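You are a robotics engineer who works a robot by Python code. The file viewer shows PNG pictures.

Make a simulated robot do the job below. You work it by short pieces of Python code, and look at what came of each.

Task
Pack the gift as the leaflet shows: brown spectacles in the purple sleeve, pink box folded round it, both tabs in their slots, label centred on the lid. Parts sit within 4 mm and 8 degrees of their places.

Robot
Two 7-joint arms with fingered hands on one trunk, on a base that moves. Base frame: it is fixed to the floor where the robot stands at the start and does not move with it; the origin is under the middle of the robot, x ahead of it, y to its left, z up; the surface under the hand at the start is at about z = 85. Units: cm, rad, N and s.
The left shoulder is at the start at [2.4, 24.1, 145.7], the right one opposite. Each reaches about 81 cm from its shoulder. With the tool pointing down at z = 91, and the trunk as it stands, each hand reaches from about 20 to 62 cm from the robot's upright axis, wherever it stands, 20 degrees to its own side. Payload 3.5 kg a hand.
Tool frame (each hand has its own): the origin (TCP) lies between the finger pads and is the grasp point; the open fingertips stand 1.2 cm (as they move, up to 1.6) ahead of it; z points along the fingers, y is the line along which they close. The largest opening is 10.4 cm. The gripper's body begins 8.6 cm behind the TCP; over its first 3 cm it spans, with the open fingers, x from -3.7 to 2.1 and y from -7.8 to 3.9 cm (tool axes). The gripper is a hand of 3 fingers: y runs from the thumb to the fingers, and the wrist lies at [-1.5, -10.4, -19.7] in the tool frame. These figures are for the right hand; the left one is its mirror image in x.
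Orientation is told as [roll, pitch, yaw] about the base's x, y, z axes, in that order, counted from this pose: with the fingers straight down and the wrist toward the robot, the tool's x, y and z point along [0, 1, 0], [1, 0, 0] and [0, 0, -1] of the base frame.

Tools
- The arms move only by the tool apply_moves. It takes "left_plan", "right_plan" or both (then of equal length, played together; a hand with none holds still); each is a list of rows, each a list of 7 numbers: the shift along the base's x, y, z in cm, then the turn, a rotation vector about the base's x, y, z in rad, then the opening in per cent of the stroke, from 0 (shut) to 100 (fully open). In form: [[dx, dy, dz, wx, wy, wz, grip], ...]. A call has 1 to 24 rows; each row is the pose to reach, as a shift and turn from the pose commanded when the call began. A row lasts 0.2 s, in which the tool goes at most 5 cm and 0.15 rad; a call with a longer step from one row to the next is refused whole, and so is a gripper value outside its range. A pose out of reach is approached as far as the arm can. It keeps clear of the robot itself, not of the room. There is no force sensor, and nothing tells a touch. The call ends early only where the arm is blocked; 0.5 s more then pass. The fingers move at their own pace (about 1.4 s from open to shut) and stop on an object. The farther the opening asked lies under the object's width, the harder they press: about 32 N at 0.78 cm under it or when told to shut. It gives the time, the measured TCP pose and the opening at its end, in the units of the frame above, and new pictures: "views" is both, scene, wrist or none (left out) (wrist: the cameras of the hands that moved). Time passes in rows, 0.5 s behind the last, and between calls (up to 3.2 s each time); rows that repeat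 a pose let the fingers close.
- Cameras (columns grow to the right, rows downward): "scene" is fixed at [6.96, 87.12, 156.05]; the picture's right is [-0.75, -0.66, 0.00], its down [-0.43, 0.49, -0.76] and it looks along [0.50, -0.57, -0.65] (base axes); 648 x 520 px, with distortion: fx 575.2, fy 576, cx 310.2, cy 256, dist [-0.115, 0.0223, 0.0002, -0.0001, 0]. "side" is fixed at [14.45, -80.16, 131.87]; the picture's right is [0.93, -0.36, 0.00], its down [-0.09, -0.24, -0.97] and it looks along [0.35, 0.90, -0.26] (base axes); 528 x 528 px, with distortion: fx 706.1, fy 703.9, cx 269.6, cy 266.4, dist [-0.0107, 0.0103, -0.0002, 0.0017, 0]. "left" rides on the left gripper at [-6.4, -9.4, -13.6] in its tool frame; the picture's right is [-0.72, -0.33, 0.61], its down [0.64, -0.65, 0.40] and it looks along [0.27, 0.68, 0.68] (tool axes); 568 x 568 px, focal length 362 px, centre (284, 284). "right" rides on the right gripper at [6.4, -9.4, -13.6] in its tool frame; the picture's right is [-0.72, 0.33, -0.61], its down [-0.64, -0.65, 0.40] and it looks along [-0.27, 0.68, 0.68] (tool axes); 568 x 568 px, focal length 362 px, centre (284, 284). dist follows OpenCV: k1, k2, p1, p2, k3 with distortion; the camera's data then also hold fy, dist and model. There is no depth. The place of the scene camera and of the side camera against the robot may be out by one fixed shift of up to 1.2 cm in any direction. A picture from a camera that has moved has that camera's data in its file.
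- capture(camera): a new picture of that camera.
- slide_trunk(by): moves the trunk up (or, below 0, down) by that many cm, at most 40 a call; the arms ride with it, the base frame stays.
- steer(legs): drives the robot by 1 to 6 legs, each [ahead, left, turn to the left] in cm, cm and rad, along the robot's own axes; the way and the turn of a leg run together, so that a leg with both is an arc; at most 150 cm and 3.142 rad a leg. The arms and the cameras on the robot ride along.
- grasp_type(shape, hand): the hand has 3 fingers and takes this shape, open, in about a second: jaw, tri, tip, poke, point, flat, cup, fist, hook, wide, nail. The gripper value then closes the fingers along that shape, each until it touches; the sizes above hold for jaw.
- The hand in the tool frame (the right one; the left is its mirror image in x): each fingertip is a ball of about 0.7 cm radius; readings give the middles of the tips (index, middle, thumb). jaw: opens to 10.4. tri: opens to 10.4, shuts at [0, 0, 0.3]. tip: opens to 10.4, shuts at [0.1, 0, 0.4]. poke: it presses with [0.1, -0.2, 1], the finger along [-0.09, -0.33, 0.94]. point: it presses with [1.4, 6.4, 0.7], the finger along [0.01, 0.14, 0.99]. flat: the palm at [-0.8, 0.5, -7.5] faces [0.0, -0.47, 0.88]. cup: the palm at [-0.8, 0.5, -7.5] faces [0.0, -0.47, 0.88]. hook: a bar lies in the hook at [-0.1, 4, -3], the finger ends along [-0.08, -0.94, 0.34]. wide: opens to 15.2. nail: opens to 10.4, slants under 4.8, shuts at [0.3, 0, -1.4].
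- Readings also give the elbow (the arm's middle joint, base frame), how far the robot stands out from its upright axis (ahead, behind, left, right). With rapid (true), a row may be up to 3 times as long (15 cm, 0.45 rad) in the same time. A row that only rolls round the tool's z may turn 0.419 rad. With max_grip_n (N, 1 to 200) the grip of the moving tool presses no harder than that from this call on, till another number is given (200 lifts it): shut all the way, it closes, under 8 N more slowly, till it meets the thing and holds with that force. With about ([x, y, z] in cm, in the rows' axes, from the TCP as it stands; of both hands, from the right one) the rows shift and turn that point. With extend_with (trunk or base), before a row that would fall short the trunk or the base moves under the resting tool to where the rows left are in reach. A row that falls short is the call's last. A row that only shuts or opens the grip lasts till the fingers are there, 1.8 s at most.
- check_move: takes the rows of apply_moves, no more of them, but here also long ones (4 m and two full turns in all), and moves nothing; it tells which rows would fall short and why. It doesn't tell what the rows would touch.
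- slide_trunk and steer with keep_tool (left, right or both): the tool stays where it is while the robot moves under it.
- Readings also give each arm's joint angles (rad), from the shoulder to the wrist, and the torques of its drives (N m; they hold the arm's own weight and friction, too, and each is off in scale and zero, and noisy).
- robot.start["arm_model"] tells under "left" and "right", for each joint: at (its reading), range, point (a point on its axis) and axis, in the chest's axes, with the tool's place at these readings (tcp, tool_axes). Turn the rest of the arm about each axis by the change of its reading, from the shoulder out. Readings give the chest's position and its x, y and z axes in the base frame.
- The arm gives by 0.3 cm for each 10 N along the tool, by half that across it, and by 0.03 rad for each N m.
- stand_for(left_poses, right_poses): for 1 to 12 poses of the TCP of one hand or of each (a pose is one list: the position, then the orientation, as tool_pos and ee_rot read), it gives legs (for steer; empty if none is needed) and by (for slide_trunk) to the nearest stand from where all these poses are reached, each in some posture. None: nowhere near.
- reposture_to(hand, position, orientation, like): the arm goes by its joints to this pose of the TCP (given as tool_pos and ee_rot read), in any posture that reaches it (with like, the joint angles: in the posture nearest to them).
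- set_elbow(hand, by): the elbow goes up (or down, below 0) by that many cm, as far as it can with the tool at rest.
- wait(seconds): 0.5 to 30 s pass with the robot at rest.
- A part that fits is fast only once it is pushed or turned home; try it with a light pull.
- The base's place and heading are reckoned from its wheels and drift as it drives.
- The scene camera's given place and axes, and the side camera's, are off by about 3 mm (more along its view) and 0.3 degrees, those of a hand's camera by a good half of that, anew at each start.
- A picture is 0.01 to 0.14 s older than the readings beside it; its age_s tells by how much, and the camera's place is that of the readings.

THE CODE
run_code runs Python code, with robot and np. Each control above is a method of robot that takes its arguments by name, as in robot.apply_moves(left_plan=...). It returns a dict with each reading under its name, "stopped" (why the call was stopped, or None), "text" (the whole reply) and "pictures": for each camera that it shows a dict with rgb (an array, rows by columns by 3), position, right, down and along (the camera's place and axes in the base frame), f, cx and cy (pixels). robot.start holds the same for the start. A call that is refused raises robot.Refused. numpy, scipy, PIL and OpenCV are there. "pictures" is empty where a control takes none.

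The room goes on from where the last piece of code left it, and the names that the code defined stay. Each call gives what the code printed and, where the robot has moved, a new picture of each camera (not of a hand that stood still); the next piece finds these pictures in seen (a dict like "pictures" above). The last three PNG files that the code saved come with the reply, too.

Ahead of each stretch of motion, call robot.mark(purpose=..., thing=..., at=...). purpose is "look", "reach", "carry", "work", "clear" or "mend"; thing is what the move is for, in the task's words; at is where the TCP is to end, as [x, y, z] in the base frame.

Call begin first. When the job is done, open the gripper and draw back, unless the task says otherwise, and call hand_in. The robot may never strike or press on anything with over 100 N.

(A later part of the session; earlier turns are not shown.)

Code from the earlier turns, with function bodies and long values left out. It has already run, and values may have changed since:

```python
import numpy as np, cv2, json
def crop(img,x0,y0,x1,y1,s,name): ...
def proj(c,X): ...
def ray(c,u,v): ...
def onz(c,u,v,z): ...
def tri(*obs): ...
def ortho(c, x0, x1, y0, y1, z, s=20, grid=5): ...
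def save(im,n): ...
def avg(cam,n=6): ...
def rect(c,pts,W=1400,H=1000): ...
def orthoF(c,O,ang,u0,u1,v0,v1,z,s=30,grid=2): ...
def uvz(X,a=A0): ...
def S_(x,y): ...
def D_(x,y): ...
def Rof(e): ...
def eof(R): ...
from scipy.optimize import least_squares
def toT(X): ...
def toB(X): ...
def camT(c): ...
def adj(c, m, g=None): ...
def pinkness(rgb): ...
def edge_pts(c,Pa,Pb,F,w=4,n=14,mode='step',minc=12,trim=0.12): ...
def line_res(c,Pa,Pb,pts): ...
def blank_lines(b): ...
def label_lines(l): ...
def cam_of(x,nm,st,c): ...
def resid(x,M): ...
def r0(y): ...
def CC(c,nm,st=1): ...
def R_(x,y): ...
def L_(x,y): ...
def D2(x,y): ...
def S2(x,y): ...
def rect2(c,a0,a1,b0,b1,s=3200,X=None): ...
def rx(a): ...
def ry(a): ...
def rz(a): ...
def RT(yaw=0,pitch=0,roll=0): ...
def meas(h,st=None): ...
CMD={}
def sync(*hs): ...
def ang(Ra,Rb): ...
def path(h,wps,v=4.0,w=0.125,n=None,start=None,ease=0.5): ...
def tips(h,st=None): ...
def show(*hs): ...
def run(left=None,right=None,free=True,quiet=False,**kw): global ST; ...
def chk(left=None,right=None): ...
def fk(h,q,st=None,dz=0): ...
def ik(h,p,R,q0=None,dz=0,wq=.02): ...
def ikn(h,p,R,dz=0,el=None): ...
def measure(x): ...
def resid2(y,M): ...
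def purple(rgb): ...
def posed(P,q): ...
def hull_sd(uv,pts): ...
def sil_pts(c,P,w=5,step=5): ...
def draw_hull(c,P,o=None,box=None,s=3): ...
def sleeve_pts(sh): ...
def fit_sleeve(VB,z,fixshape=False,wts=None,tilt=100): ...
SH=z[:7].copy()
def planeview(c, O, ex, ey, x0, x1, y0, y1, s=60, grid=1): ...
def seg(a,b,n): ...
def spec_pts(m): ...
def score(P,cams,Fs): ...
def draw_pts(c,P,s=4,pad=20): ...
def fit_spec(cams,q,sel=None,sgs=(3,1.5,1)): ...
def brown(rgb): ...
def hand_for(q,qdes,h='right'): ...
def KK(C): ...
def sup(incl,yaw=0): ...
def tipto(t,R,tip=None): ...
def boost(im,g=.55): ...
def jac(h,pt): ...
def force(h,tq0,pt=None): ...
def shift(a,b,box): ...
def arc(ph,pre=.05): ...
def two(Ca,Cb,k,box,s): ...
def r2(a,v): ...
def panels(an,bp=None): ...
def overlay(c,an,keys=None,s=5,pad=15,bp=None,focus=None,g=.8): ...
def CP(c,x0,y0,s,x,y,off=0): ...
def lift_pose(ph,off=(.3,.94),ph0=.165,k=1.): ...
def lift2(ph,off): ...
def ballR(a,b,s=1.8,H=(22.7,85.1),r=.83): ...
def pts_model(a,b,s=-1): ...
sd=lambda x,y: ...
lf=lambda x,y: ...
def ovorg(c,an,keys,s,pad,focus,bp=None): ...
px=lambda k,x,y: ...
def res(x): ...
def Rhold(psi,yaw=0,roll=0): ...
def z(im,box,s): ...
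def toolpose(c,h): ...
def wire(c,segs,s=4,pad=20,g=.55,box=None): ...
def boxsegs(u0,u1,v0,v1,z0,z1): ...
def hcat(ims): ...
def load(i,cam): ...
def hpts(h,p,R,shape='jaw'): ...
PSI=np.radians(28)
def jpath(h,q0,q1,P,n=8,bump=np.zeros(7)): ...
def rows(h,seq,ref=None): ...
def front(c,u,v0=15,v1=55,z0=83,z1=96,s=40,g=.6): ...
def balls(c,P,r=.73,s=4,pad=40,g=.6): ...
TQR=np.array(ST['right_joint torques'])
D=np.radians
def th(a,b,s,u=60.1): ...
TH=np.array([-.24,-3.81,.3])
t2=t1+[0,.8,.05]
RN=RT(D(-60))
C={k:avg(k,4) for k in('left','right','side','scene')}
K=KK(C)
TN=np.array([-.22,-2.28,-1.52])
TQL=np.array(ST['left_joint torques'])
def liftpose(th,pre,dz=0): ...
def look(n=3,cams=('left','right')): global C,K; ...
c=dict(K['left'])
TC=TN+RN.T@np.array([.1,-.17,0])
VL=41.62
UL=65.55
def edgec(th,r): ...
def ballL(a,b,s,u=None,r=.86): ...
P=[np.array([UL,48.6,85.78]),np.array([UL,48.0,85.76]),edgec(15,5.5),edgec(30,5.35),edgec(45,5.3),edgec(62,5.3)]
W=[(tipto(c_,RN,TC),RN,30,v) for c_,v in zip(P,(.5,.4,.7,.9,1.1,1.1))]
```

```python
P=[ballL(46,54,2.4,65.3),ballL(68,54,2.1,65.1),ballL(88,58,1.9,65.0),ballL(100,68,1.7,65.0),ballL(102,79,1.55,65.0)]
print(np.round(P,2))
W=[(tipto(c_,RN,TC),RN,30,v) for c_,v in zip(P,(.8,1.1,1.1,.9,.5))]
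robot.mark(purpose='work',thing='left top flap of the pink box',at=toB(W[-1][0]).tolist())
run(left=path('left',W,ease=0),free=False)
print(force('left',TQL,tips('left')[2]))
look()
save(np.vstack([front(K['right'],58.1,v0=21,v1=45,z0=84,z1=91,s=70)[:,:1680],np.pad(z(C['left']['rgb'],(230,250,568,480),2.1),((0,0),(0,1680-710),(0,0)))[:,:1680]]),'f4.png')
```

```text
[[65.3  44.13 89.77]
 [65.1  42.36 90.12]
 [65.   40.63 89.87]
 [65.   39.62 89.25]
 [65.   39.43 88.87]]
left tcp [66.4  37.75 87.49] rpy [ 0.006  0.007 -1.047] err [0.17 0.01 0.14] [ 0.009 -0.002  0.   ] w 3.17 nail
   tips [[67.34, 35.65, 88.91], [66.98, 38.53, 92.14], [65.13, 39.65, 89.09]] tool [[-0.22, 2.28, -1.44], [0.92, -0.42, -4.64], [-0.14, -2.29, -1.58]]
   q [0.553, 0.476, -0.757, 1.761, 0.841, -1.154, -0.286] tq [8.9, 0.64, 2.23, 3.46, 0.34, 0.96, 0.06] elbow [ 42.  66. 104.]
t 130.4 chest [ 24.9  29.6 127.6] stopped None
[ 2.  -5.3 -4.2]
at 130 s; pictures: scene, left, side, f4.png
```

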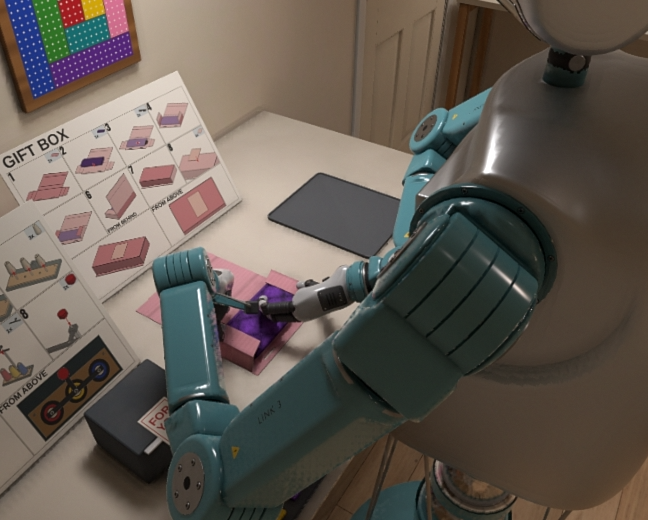

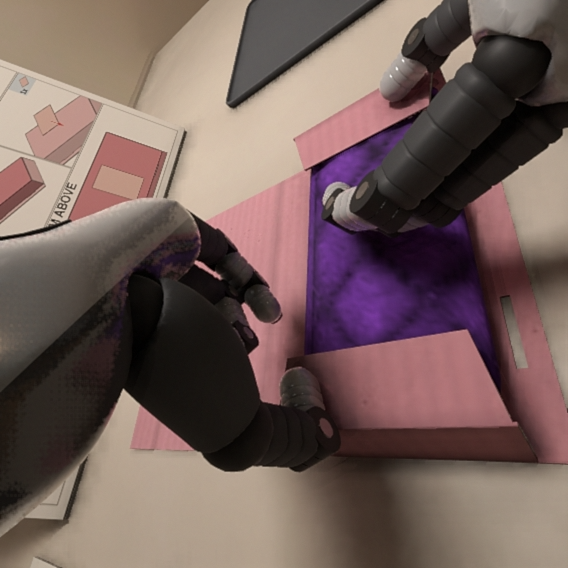

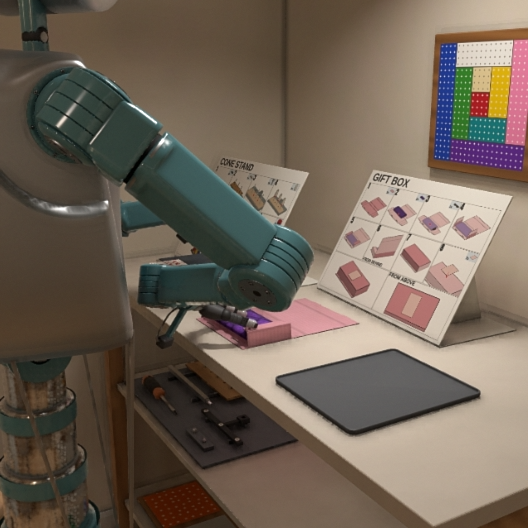

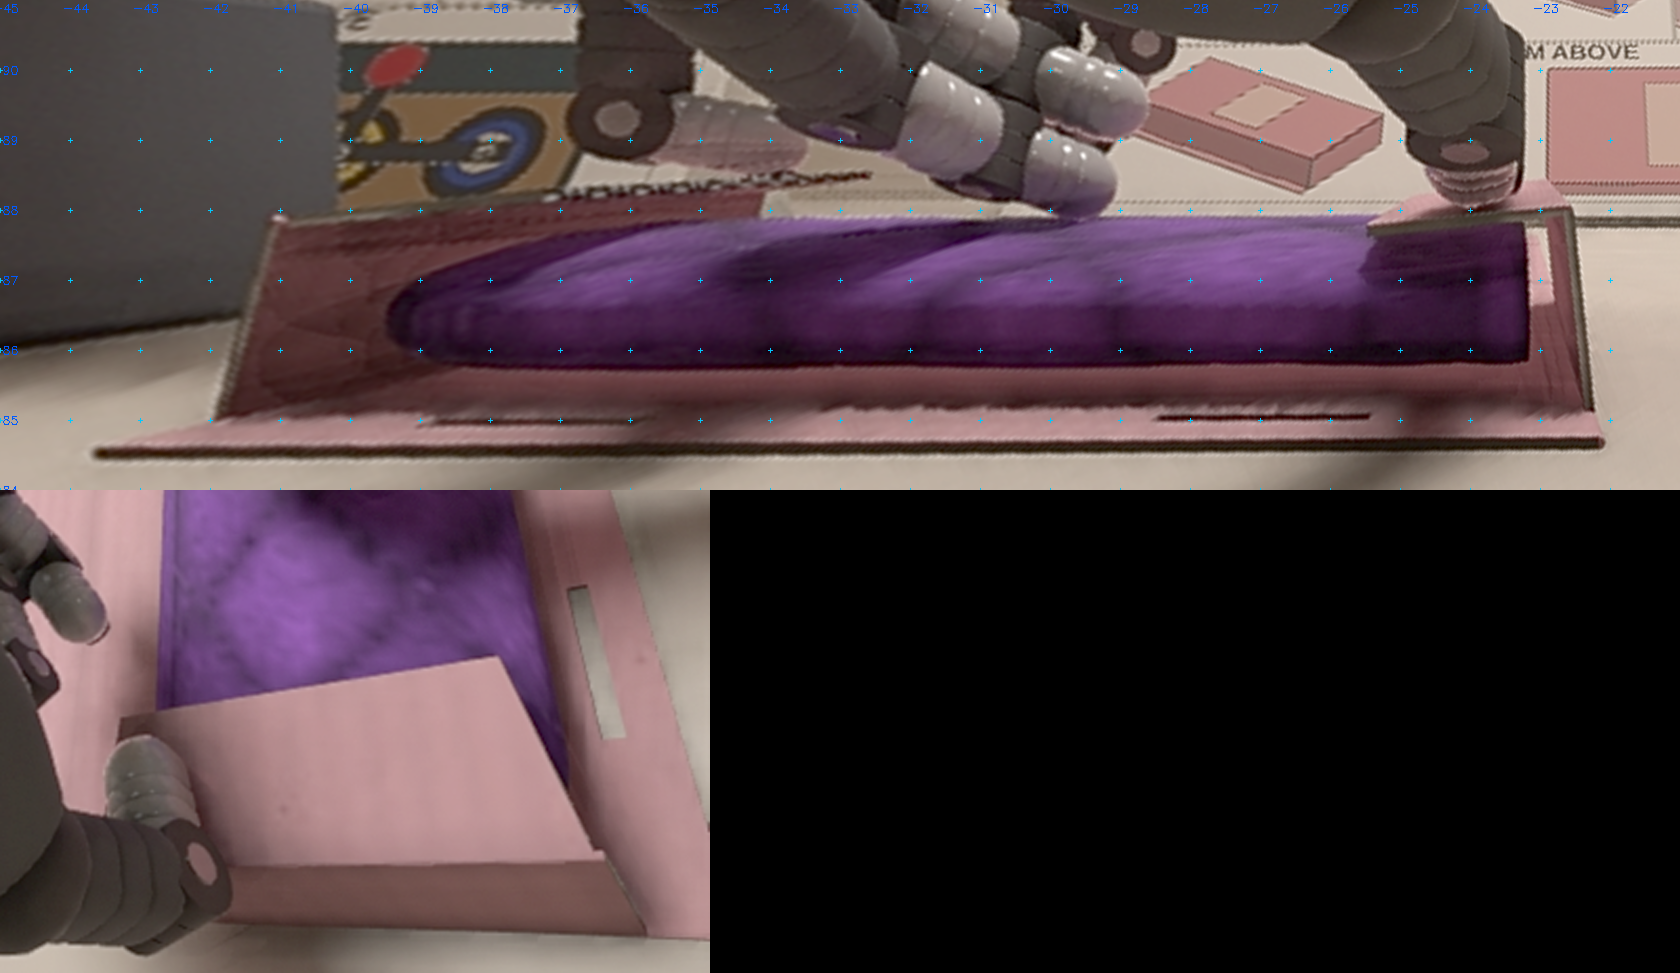

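```python
R4=Rhold(PSI,-0.22,0.13)
sR=path('right',[(tipto(t2,R4,TH),R4,40)],n=3)
p,R=CMD['left']
sL=[(p,R,30)]*2+path('left',[(p+[0,-.62,-.42],R,30,.25)],n=4)
robot.mark(purpose='work',thing='left side wall of the pink box',at=toB(sL[-1][0]).tolist())
run(left=sL,right=sR,free=False)
print(force('left',TQL,tips('left')[2]),force('right',TQR,tips('right')[2]))
look()
save(front(K['right'],58.1,v0=21,v1=45,z0=84,z1=91,s=80),'f4.png'); print(K['right']['position'])
```

```text
left tcp [66.55 37.02 87.13] rpy [ 0.005  0.006 -1.046] err [ 0.32 -0.1   0.2 ] [ 0.008 -0.001  0.001] w 3.07 nail
   tips [[67.5, 34.93, 88.56], [67.13, 37.81, 91.78], [65.21, 39.02, 88.63]] tool [[-0.22, 2.28, -1.44], [0.92, -0.42, -4.64], [-0.15, -2.41, -1.49]]
   q [0.553, 0.461, -0.766, 1.751, 0.826, -1.148, -0.283] tq [8.81, 0.72, 1.77, 2.71, 0.23, 0.24, 0.06] elbow [ 42.  65. 104.]
right tcp [60.58 28.09 89.29] rpy [-1.085 -0.121  1.344] err [-0.02  0.08  0.24] [-0.009 -0.001 -0.007] w 5.89 wide
   tips [[61.59, 31.78, 89.01], [62.26, 31.41, 90.48], [60.06, 24.48, 88.81]] tool [[0.58, 3.76, 0.48], [-1.07, 3.73, 0.44], [-0.11, -3.67, 0.29]]
   q [0.934, 0.442, -2.002, 2.012, -0.698, -1.278, 0.599] tq [6.16, 1.32, 2.71, 2.19, 0.91, 0.09, 0.56] elbow [ 48.  -5. 108.]
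t 132.0 chest [ 24.9  29.6 127.6] stopped None
[ 0.4 -3.6 -4.4] [ 1.9  1.9 -8.6]
[43.8   22.003 88.753]
at 132 s; pictures: scene, right, left, side, f4.png
```

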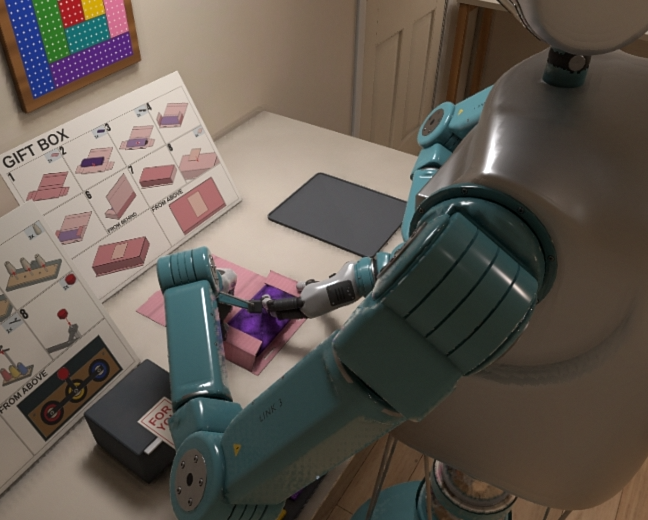

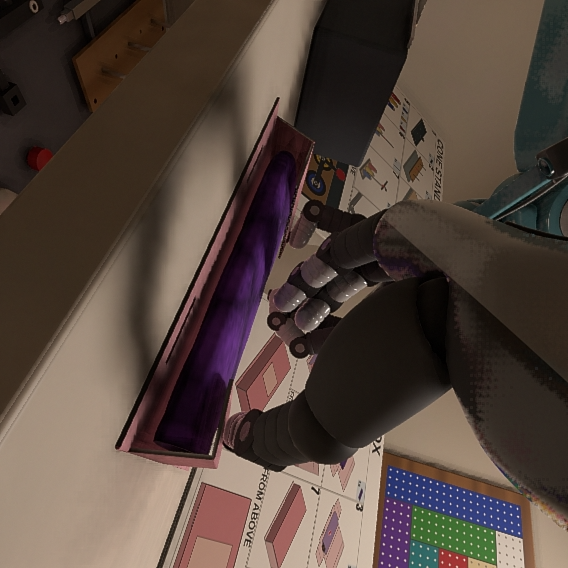

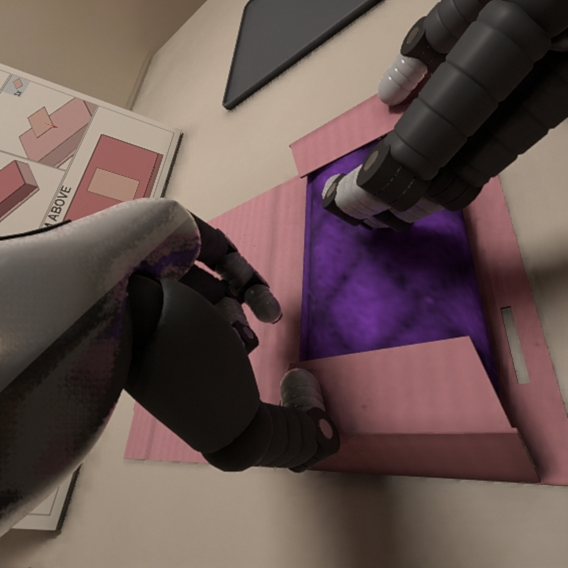

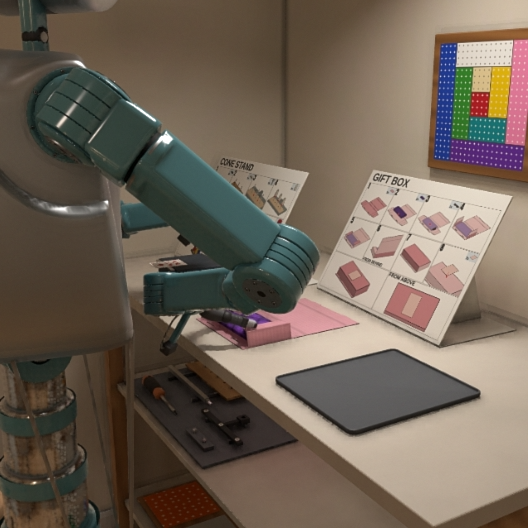

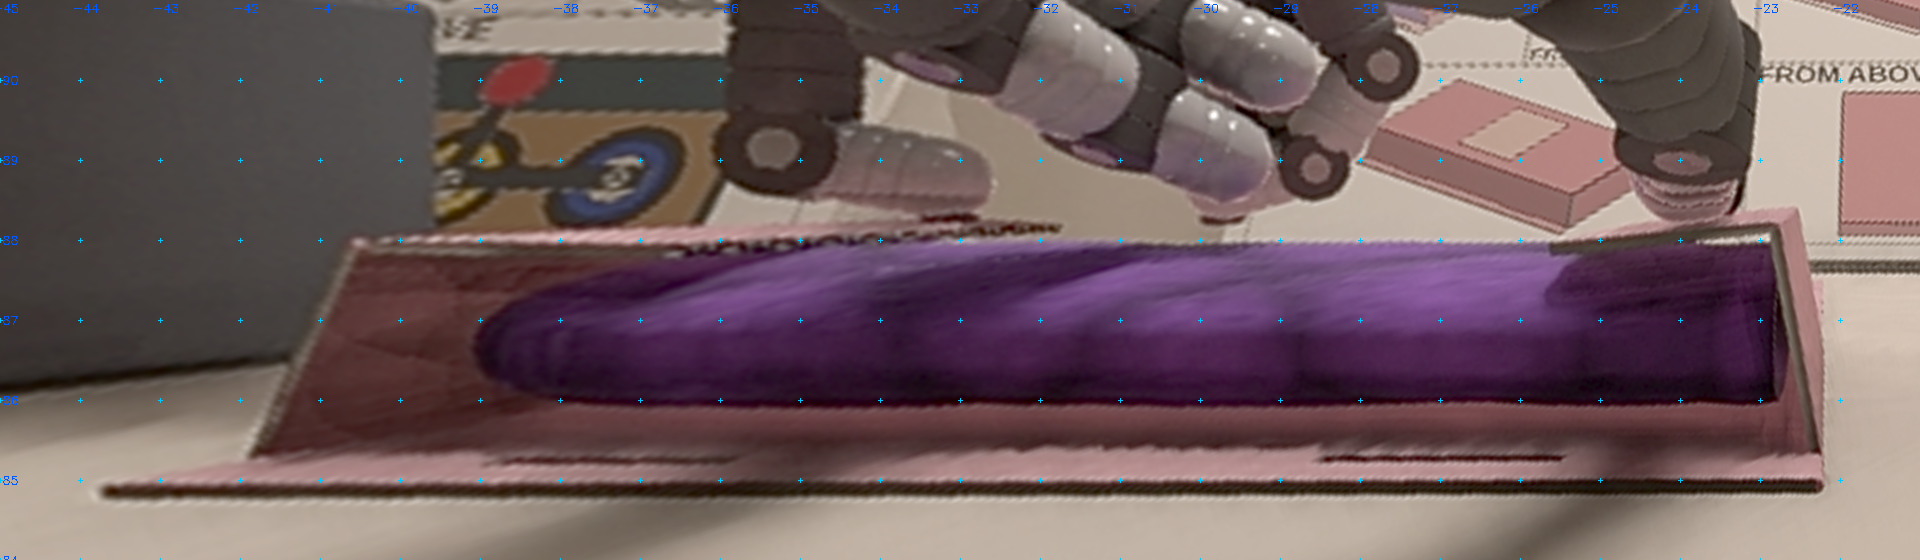

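```python
def wtips(g):
    w=.152*g; y=min(.75+w/2,8.15); k=np.clip((w-9.5)/5.7,0,1); zz=.3-1.58*k**1.6
    return np.array([-.15+.4*k,-y,zz]),np.array([.6+.07*k,y,zz])
p,R=CMD['left']; cl=p+R@TC; print(cl)
Pl=[cl+[0,.55,.27],cl+[0,1.2,.36],cl+[0,1.8,.27],cl+[0,2.3,.12],cl+[0,2.3,.10],cl+[0,1.8,.27],cl+[0,1.3,.33],cl+[0,1.2,.33]]
sL=[(tipto(c_,RN,TC),RN,30) for c_ in Pl]
p,R=CMD['right']; tR=p+R@TH; print(tR)
tE=np.array([59.6,23.65,tR[2]])
N=11; sR=[]
for i in range(1,N+1):
    f=i/N; g=40+60*f; gl=40+60*max(0,(i-.7)/(N-.7))
    R=Rhold(PSI,-.22*(1-f)**1.3,.13-.06*f); t=tR+(tE-tR)*min(1,f*2)*[0,1,0]+(tE-tR)*f*[1,0,0]
    sR.append((tipto(t,R,wtips(gl)[0]),R,g))
sR.append(sR[-1])
for p,R,g in sR: print(p.round(2),round(g),(p+R@wtips(g)[1]).round(2))
robot.mark(purpose='work',thing='top flaps of the pink box',at=toB(sR[-1][0]).tolist())
run(left=sL,right=sR,free=False)
print(force('left',TQL,tips('left')[2]),force('right',TQR,tips('right')[2]))
look()
save(front(K['right'],58.1,v0=21,v1=45,z0=84,z1=92,s=80),'f4.png'); print(K['right']['position'])
```

```text
[65.    38.811 88.447]
[60.145 24.231 88.628]
[60.52 28.01 89.12] 45 [61.32 32.19 88.98]
[60.45 28.35 89.15] 51 [61.22 32.95 89.04]
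[60.36 28.69 89.18] 56 [61.08 33.71 89.09]
[60.25 29.03 89.2 ] 62 [60.9  34.48 89.12]
[60.16 29.37 89.23] 67 [60.68 35.24 89.19]
[60.16 29.75 89.24] 73 [60.46 36.05 89.26]
[60.22 30.19 89.22] 78 [60.24 36.91 89.32]
[60.31 30.64 89.16] 84 [60.01 37.77 89.36]
[60.44 31.09 89.07] 89 [59.78 38.62 89.4 ]
[60.61 31.55 88.97] 95 [59.56 39.48 89.42]
[60.85 31.81 88.82] 100 [59.4  39.94 89.4 ]
[60.85 31.81 88.82] 100 [59.4  39.94 89.4 ]
left tcp [66.39 38.48 87.26] rpy [ 0.003 -0.001 -1.047] err [0.16 0.16 0.  ] [ 0.001 -0.003  0.   ] w 3.14 nail
   tips [[67.33, 36.4, 88.7], [66.96, 39.3, 91.9], [65.02, 40.24, 88.92]] tool [[-0.22, 2.28, -1.44], [0.92, -0.42, -4.64], [-0.3, -2.2, -1.66]]
   q [0.538, 0.501, -0.747, 1.768, 0.86, -1.134, -0.304] tq [9.95, 1.03, 3.03, 3.88, 0.23, 0.97, 0.08] elbow [ 41.  66. 104.]
right tcp [60.82 31.77 88.65] rpy [-1.082 -0.074  1.568] err [-0.03 -0.04 -0.17] [ 0.004  0.    -0.003] w 15.18 wide
   tips [[58.18, 40.89, 90.08], [59.88, 40.28, 90.9], [59.94, 24.48, 88.68]] tool [[0.59, 9.2, -2.71], [-0.97, 8.65, -1.61], [-0.1, -7.27, -1.03]]
   q [1.031, 0.412, -2.054, 1.962, -0.656, -1.054, 0.585] tq [9.45, 0.07, 4.95, 3.36, -0.64, -0.1, 0.14] elbow [ 49.  -4. 110.]
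t 135.0 chest [ 24.9  29.5 127.7] stopped None
[ 2.1 -3.9 -1.6] [ 3.7  3.8 -2. ]
[45.784 22.158 88.655]
at 136 s; pictures: scene, right, left, side, f4.png
```

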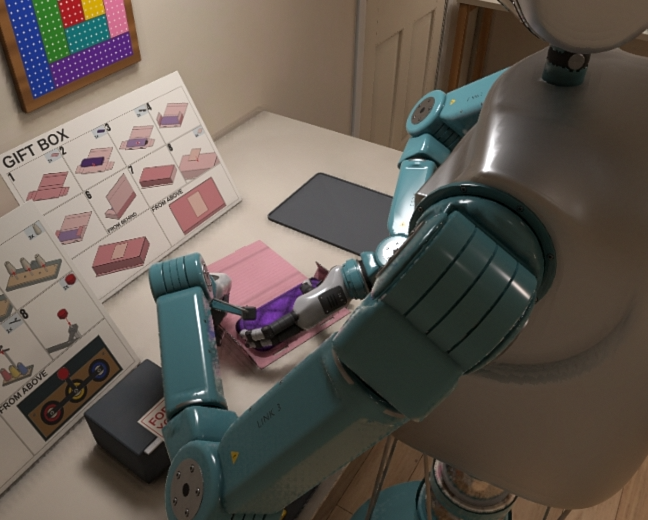

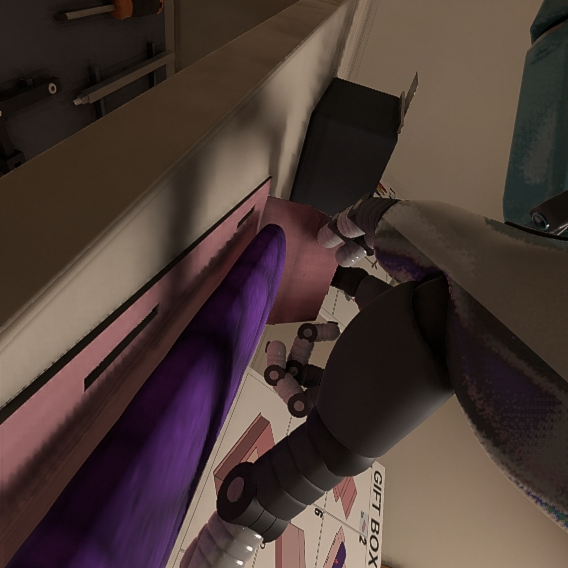

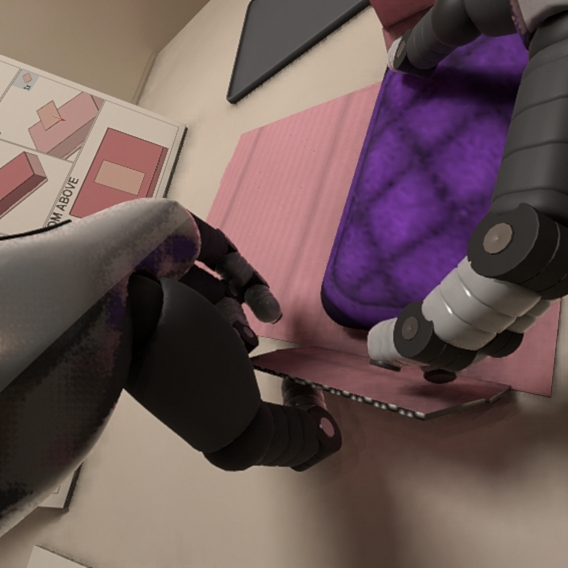

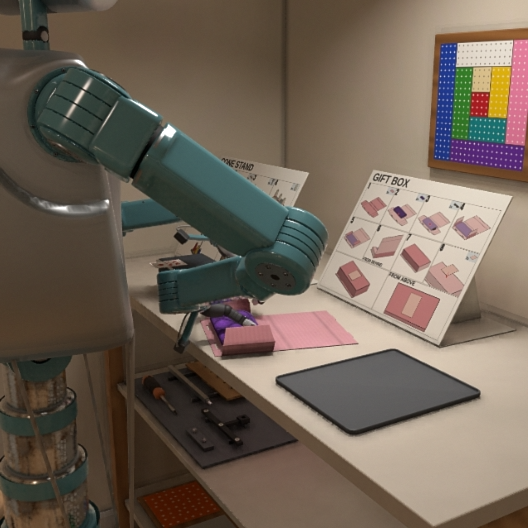

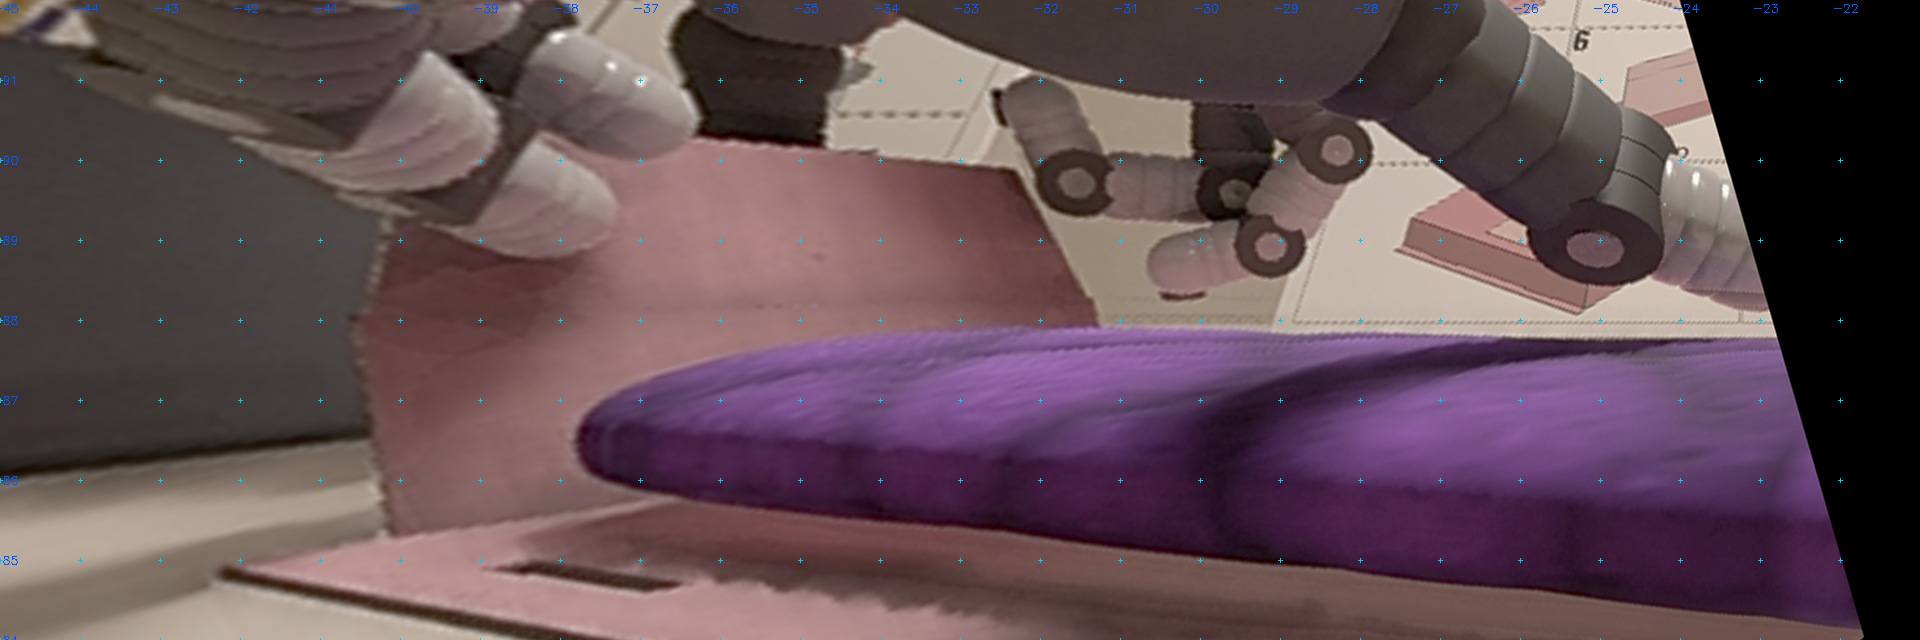

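```python
look(5,('left','right','side','scene'))
save(hcat([z(C['side']['rgb'],(190,280,370,380),6),z(C['scene']['rgb'],(190,220,370,390),4.5)]),'g1.png')
c=dict(K['left']); c['rgb']=boost(c['rgb'],.7)
save(hcat([orthoF(c,(0,0),0,52,86,14,48,85.12,s=28,grid=2),z(C['left']['rgb'],(200,0,568,500),1.9)]),'g2.png')
```

```text
at 136 s; pictures: g1.png, g2.png
```

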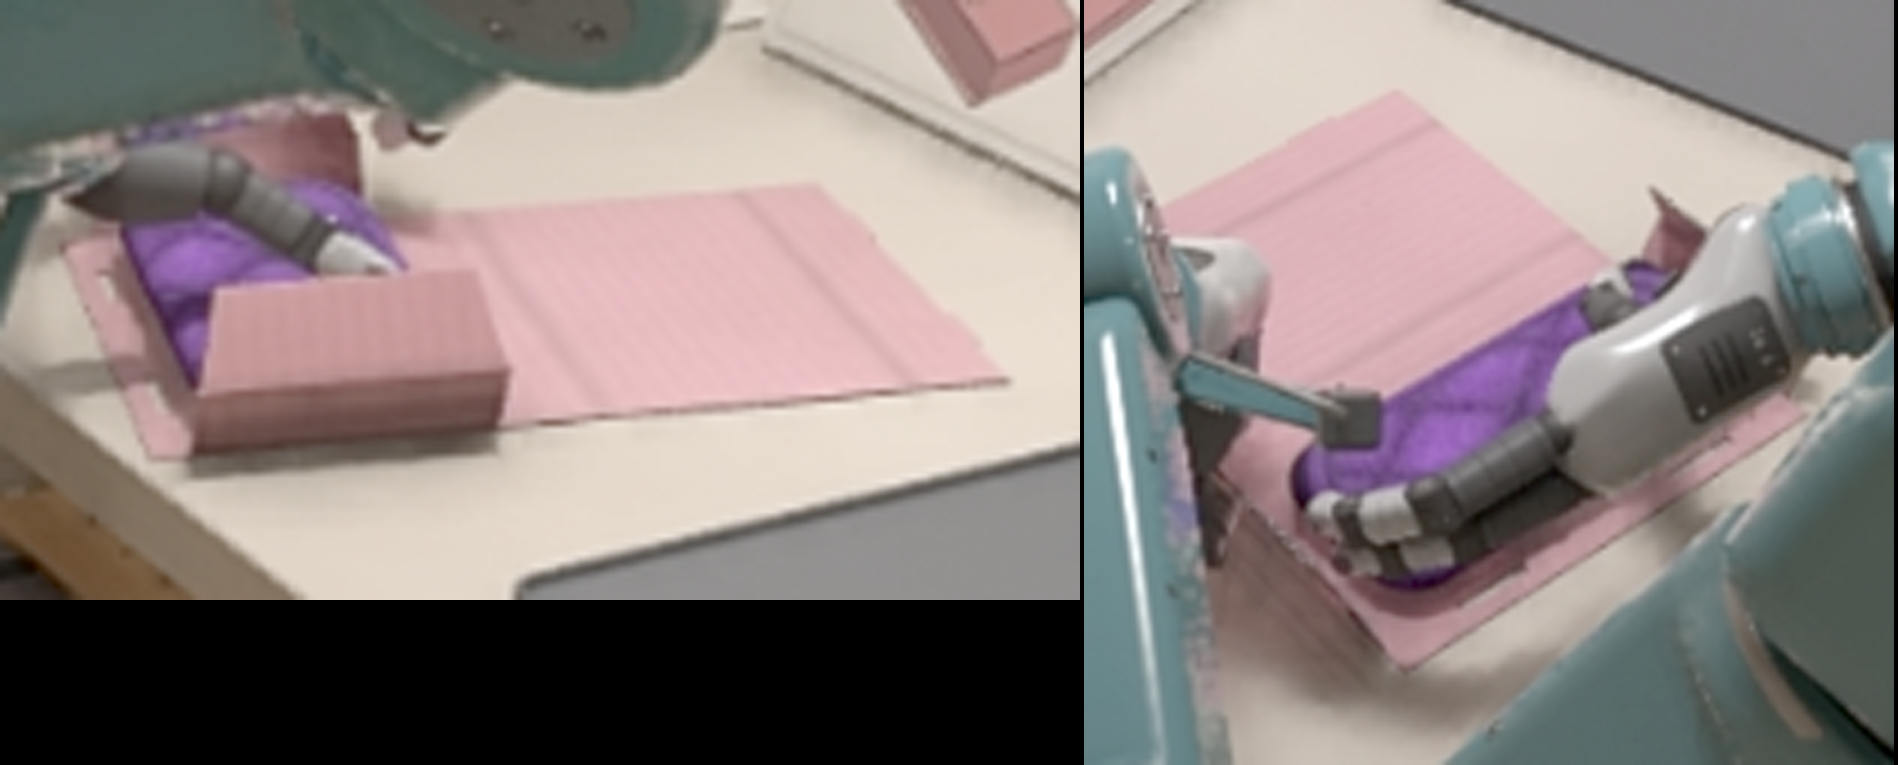

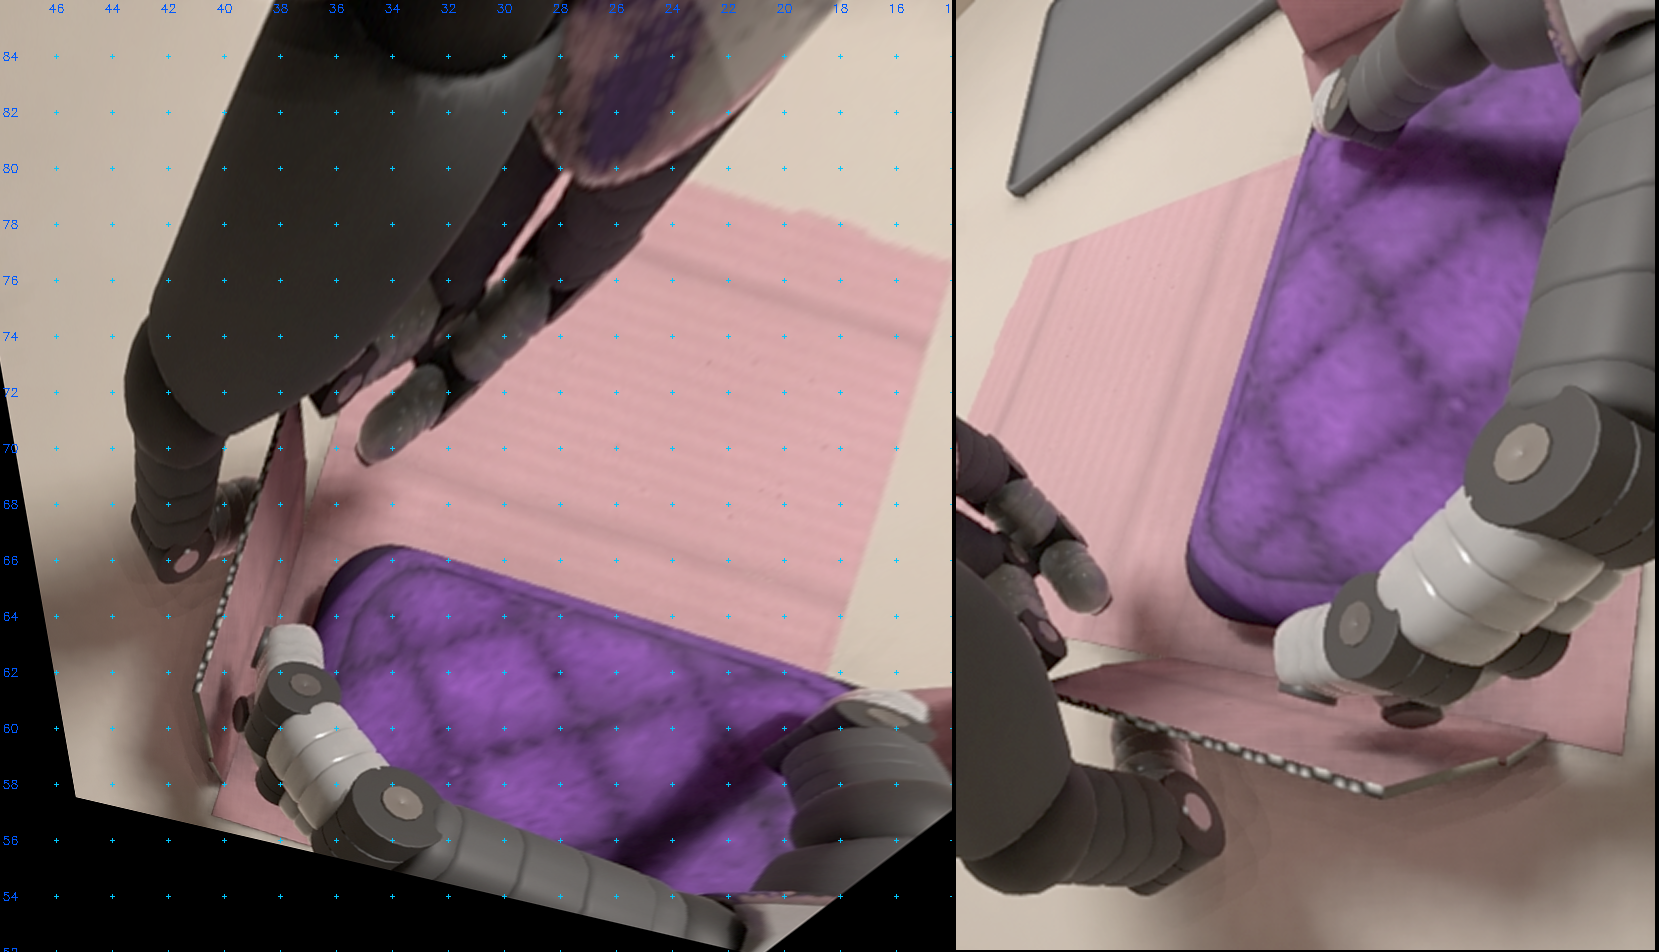

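```python
sd=lambda x,y:(190+(x+.5)/6-.5,280+(y+.5)/6-.5)
sc_=lambda x,y:(190+(x-1084+.5)/4.5-.5,220+(y+.5)/4.5-.5)
lf=lambda x,y:(200+(x-956+.5)/1.9-.5,(y+.5)/1.9-.5)
def fitblank(obs,an0,bp0,free_an=(),sig=.15,prior=None):
    cams=sorted({o[0] for o in obs}); 
    def unpack(x):
        an=np.array(an0,float); an[list(free_an)]=x[3:3+len(free_an)]; return an,[x[0],x[1],x[2],bp0[3]],x[3+len(free_an):].reshape(-1,3)
    def res(x):
        an,bp,off=unpack(x); Pn=panels(an,bp)
        return np.r_[np.concatenate([proj(K[c],(Pn[k][i]+off[cams.index(c)])[None])[0]-uv for c,k,i,uv in obs]),off.ravel()/sig]
    r=least_squares(res,np.r_[bp0[:3],np.array(an0,float)[list(free_an)],np.zeros(3*len(cams))]); an,bp,off=unpack(r.x)
    print('bp',np.round(bp,3),'an',np.degrees(an).round(1),dict(zip(cams,off.round(2).tolist())),'res',r.fun[:2*len(obs)].round(1)); return an,bp
obs=[('side','base',0,sd(152,457)),('side','base',1,sd(64,246)),('side','front',1,sd(1008,380)),('side','front',2,sd(818,184)),('side','flapR',1,sd(216,291)),('side','flapR',2,sd(474,269)),('side','wallR',2,sd(508,370)),('side','wallR',0,sd(192,448)),
     ('scene','base',1,sc_(1408,668)),('scene','front',1,sc_(1397,90)),('scene','flapR',2,sc_(1651,188)),
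     ('left','base',1,lf(1623,753)),('left','front',1,lf(1035,254)),('left','flapL',1,lf(1383,797)),('left','wallL',0,lf(1546,737)),('left','wallL',1,lf(1503,765))]
AN,BP2=fitblank(obs,D([55,60,80,10,0,0,0]),[64,28,-.28,85.12],(0,1,2,3))
print({k:v.round(1).tolist() for k,v in panels(AN,BP2).items() if k in('base','front','flapL','flapR')})
save(hcat([overlay(K[k],AN,None,s=s,bp=BP2) for k,s in(('side',5),('scene',4))]),'g1.png')
save(hcat([overlay(K[k],AN,None,s=1.6,bp=BP2) for k in('left','right')]),'g2.png')
```

```text
bp [64.195 28.016 -0.302 85.12 ] an [54.1 64.8 69.4 -2.2  0.   0.   0. ] {'left': [-0.04, 0.08, 0.0], 'scene': [-0.03, -0.05, 0.0], 'side': [0.08, -0.03, -0.07]} res [-0.7 -0.3 -0.6 -0.8  0.5  0.1  0.5 -0.  -0.1 -0.1 -0.3  0.2  0.5 -0.2 -0.5  0.6 -0.5  0.4  0.  -0.3  0.1 -0.   0.3 -0.4  0.7  1.5 -1.7 -0.1  0.7 -0.2  0.9
  0. ]
{'base': [[51.2, 22.0, 85.1], [56.9, 40.3, 85.1], [67.1, 37.2, 85.1], [61.3, 18.9, 85.1]], 'flapR': [[51.9, 19.9, 87.6], [53.0, 21.1, 90.2], [60.3, 18.9, 90.2], [60.5, 17.3, 87.6]], 'flapL': [[58.5, 41.0, 87.9], [59.5, 41.8, 90.7], [66.7, 39.6, 90.7], [67.1, 38.3, 87.9]], 'front': [[73.6, 15.0, 85.1], [76.5, 14.1, 85.1], [82.2, 32.5, 85.1], [79.3, 33.4, 85.1]]}
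at 136 s; pictures: g1.png, g2.png
```

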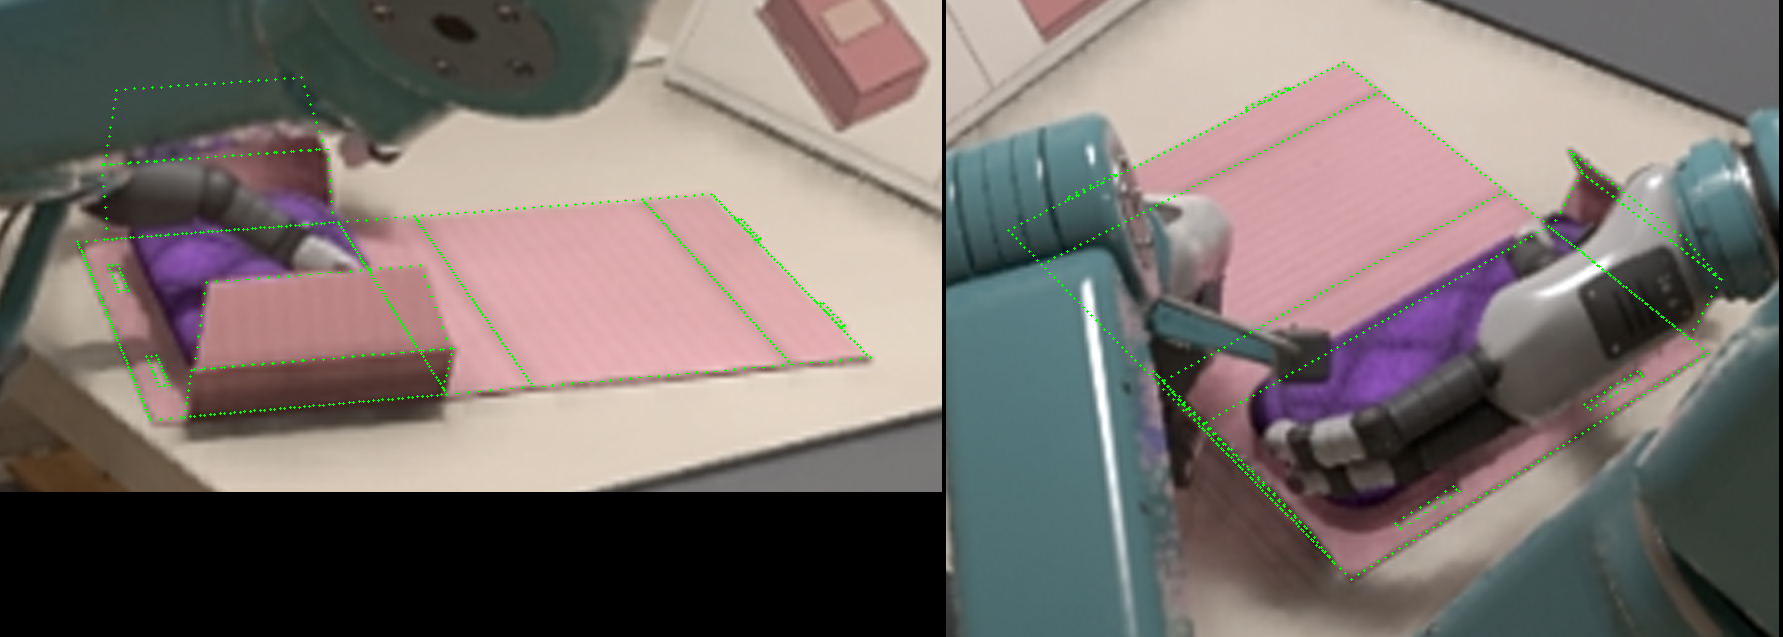

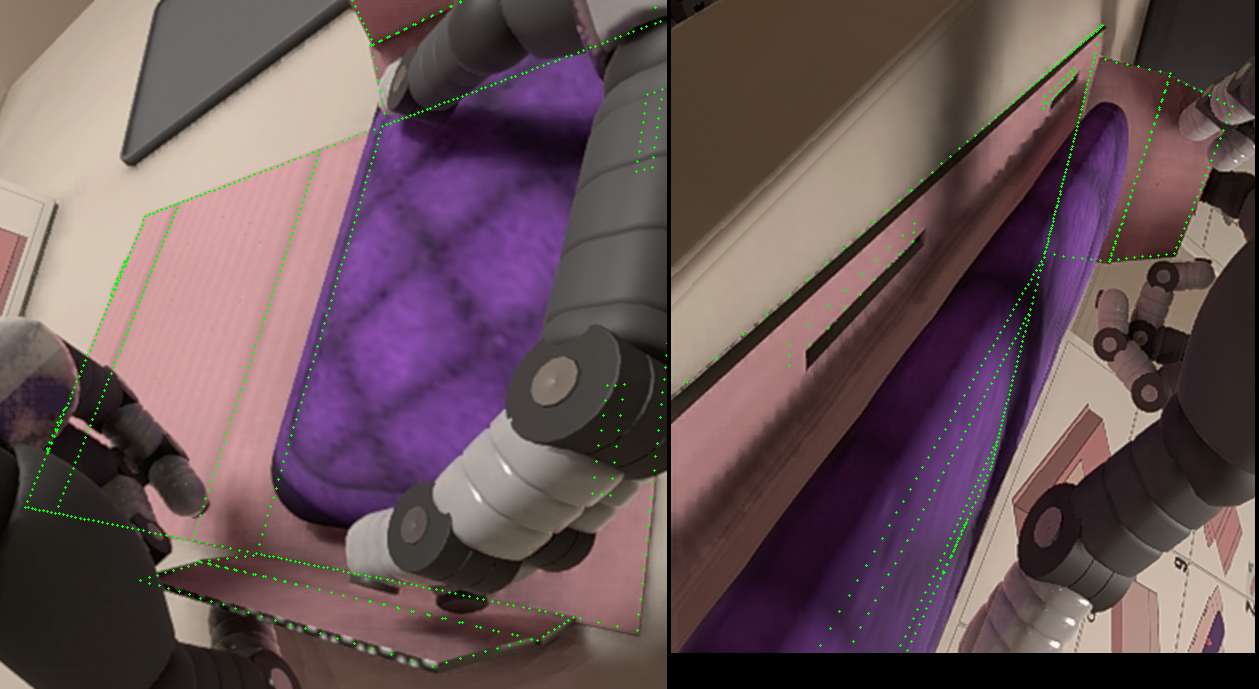

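```python
p,R=meas('right'); P=[*tips('right'),p+R@[.2,-8.4,-1.4]]
save(hcat([balls(K['right'],P,s=2,pad=30),balls(K['left'],P,s=2,pad=30),balls(K['side'],P,s=6,pad=20)]),'g1.png')
def B2T(q,bp=None):
    bp=BP2 if bp is None else bp; q=np.array(q,float); return q@rz(bp[2]).T+[bp[0],bp[1],0]
def T2B(q,bp=None):
    bp=BP2 if bp is None else bp; q=np.array(q,float); return (q-[bp[0],bp[1],0])@rz(bp[2])
print(T2B(tips('right')).round(2),T2B(tips('left')).round(2))
def slv(c,pose,s=3,pad=20):
    from scipy.spatial import ConvexHull
    Q=posed(sleeve_pts(SH),pose); Q=Q[(Q-c['position'])@c['along']>1]; uv=proj(c,Q); h=uv[ConvexHull(uv).vertices]
    im=cv2.resize(boost(c['rgb'],.6),None,fx=s,fy=s,interpolation=cv2.INTER_CUBIC)
    cv2.polylines(im,[((h+.5)*s-.5).round().astype(np.int32)],True,(0,255,0),1)
    a=np.clip((h.min(0)-pad)*s,0,None).astype(int);b=np.clip((h.max(0)+pad)*s,0,1e4).astype(int); return im[a[1]:b[1],a[0]:b[0]]
pose=np.r_[B2T([-4.75,0,86.32]),0,0,BP2[2]]
save(hcat([slv(K['left'],pose,2.5),slv(K['side'],pose,7),slv(K['scene'],pose,5)]),'g2.png')
```

```text
[[-9.58 10.5  90.08]
 [-7.77 10.42 90.9 ]
 [-3.01 -4.65 88.68]] [[ 0.5   8.93 88.7 ]
 [-0.72 11.6  91.9 ]
 [-2.85 11.91 88.92]]
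at 136 s; pictures: g1.png
```

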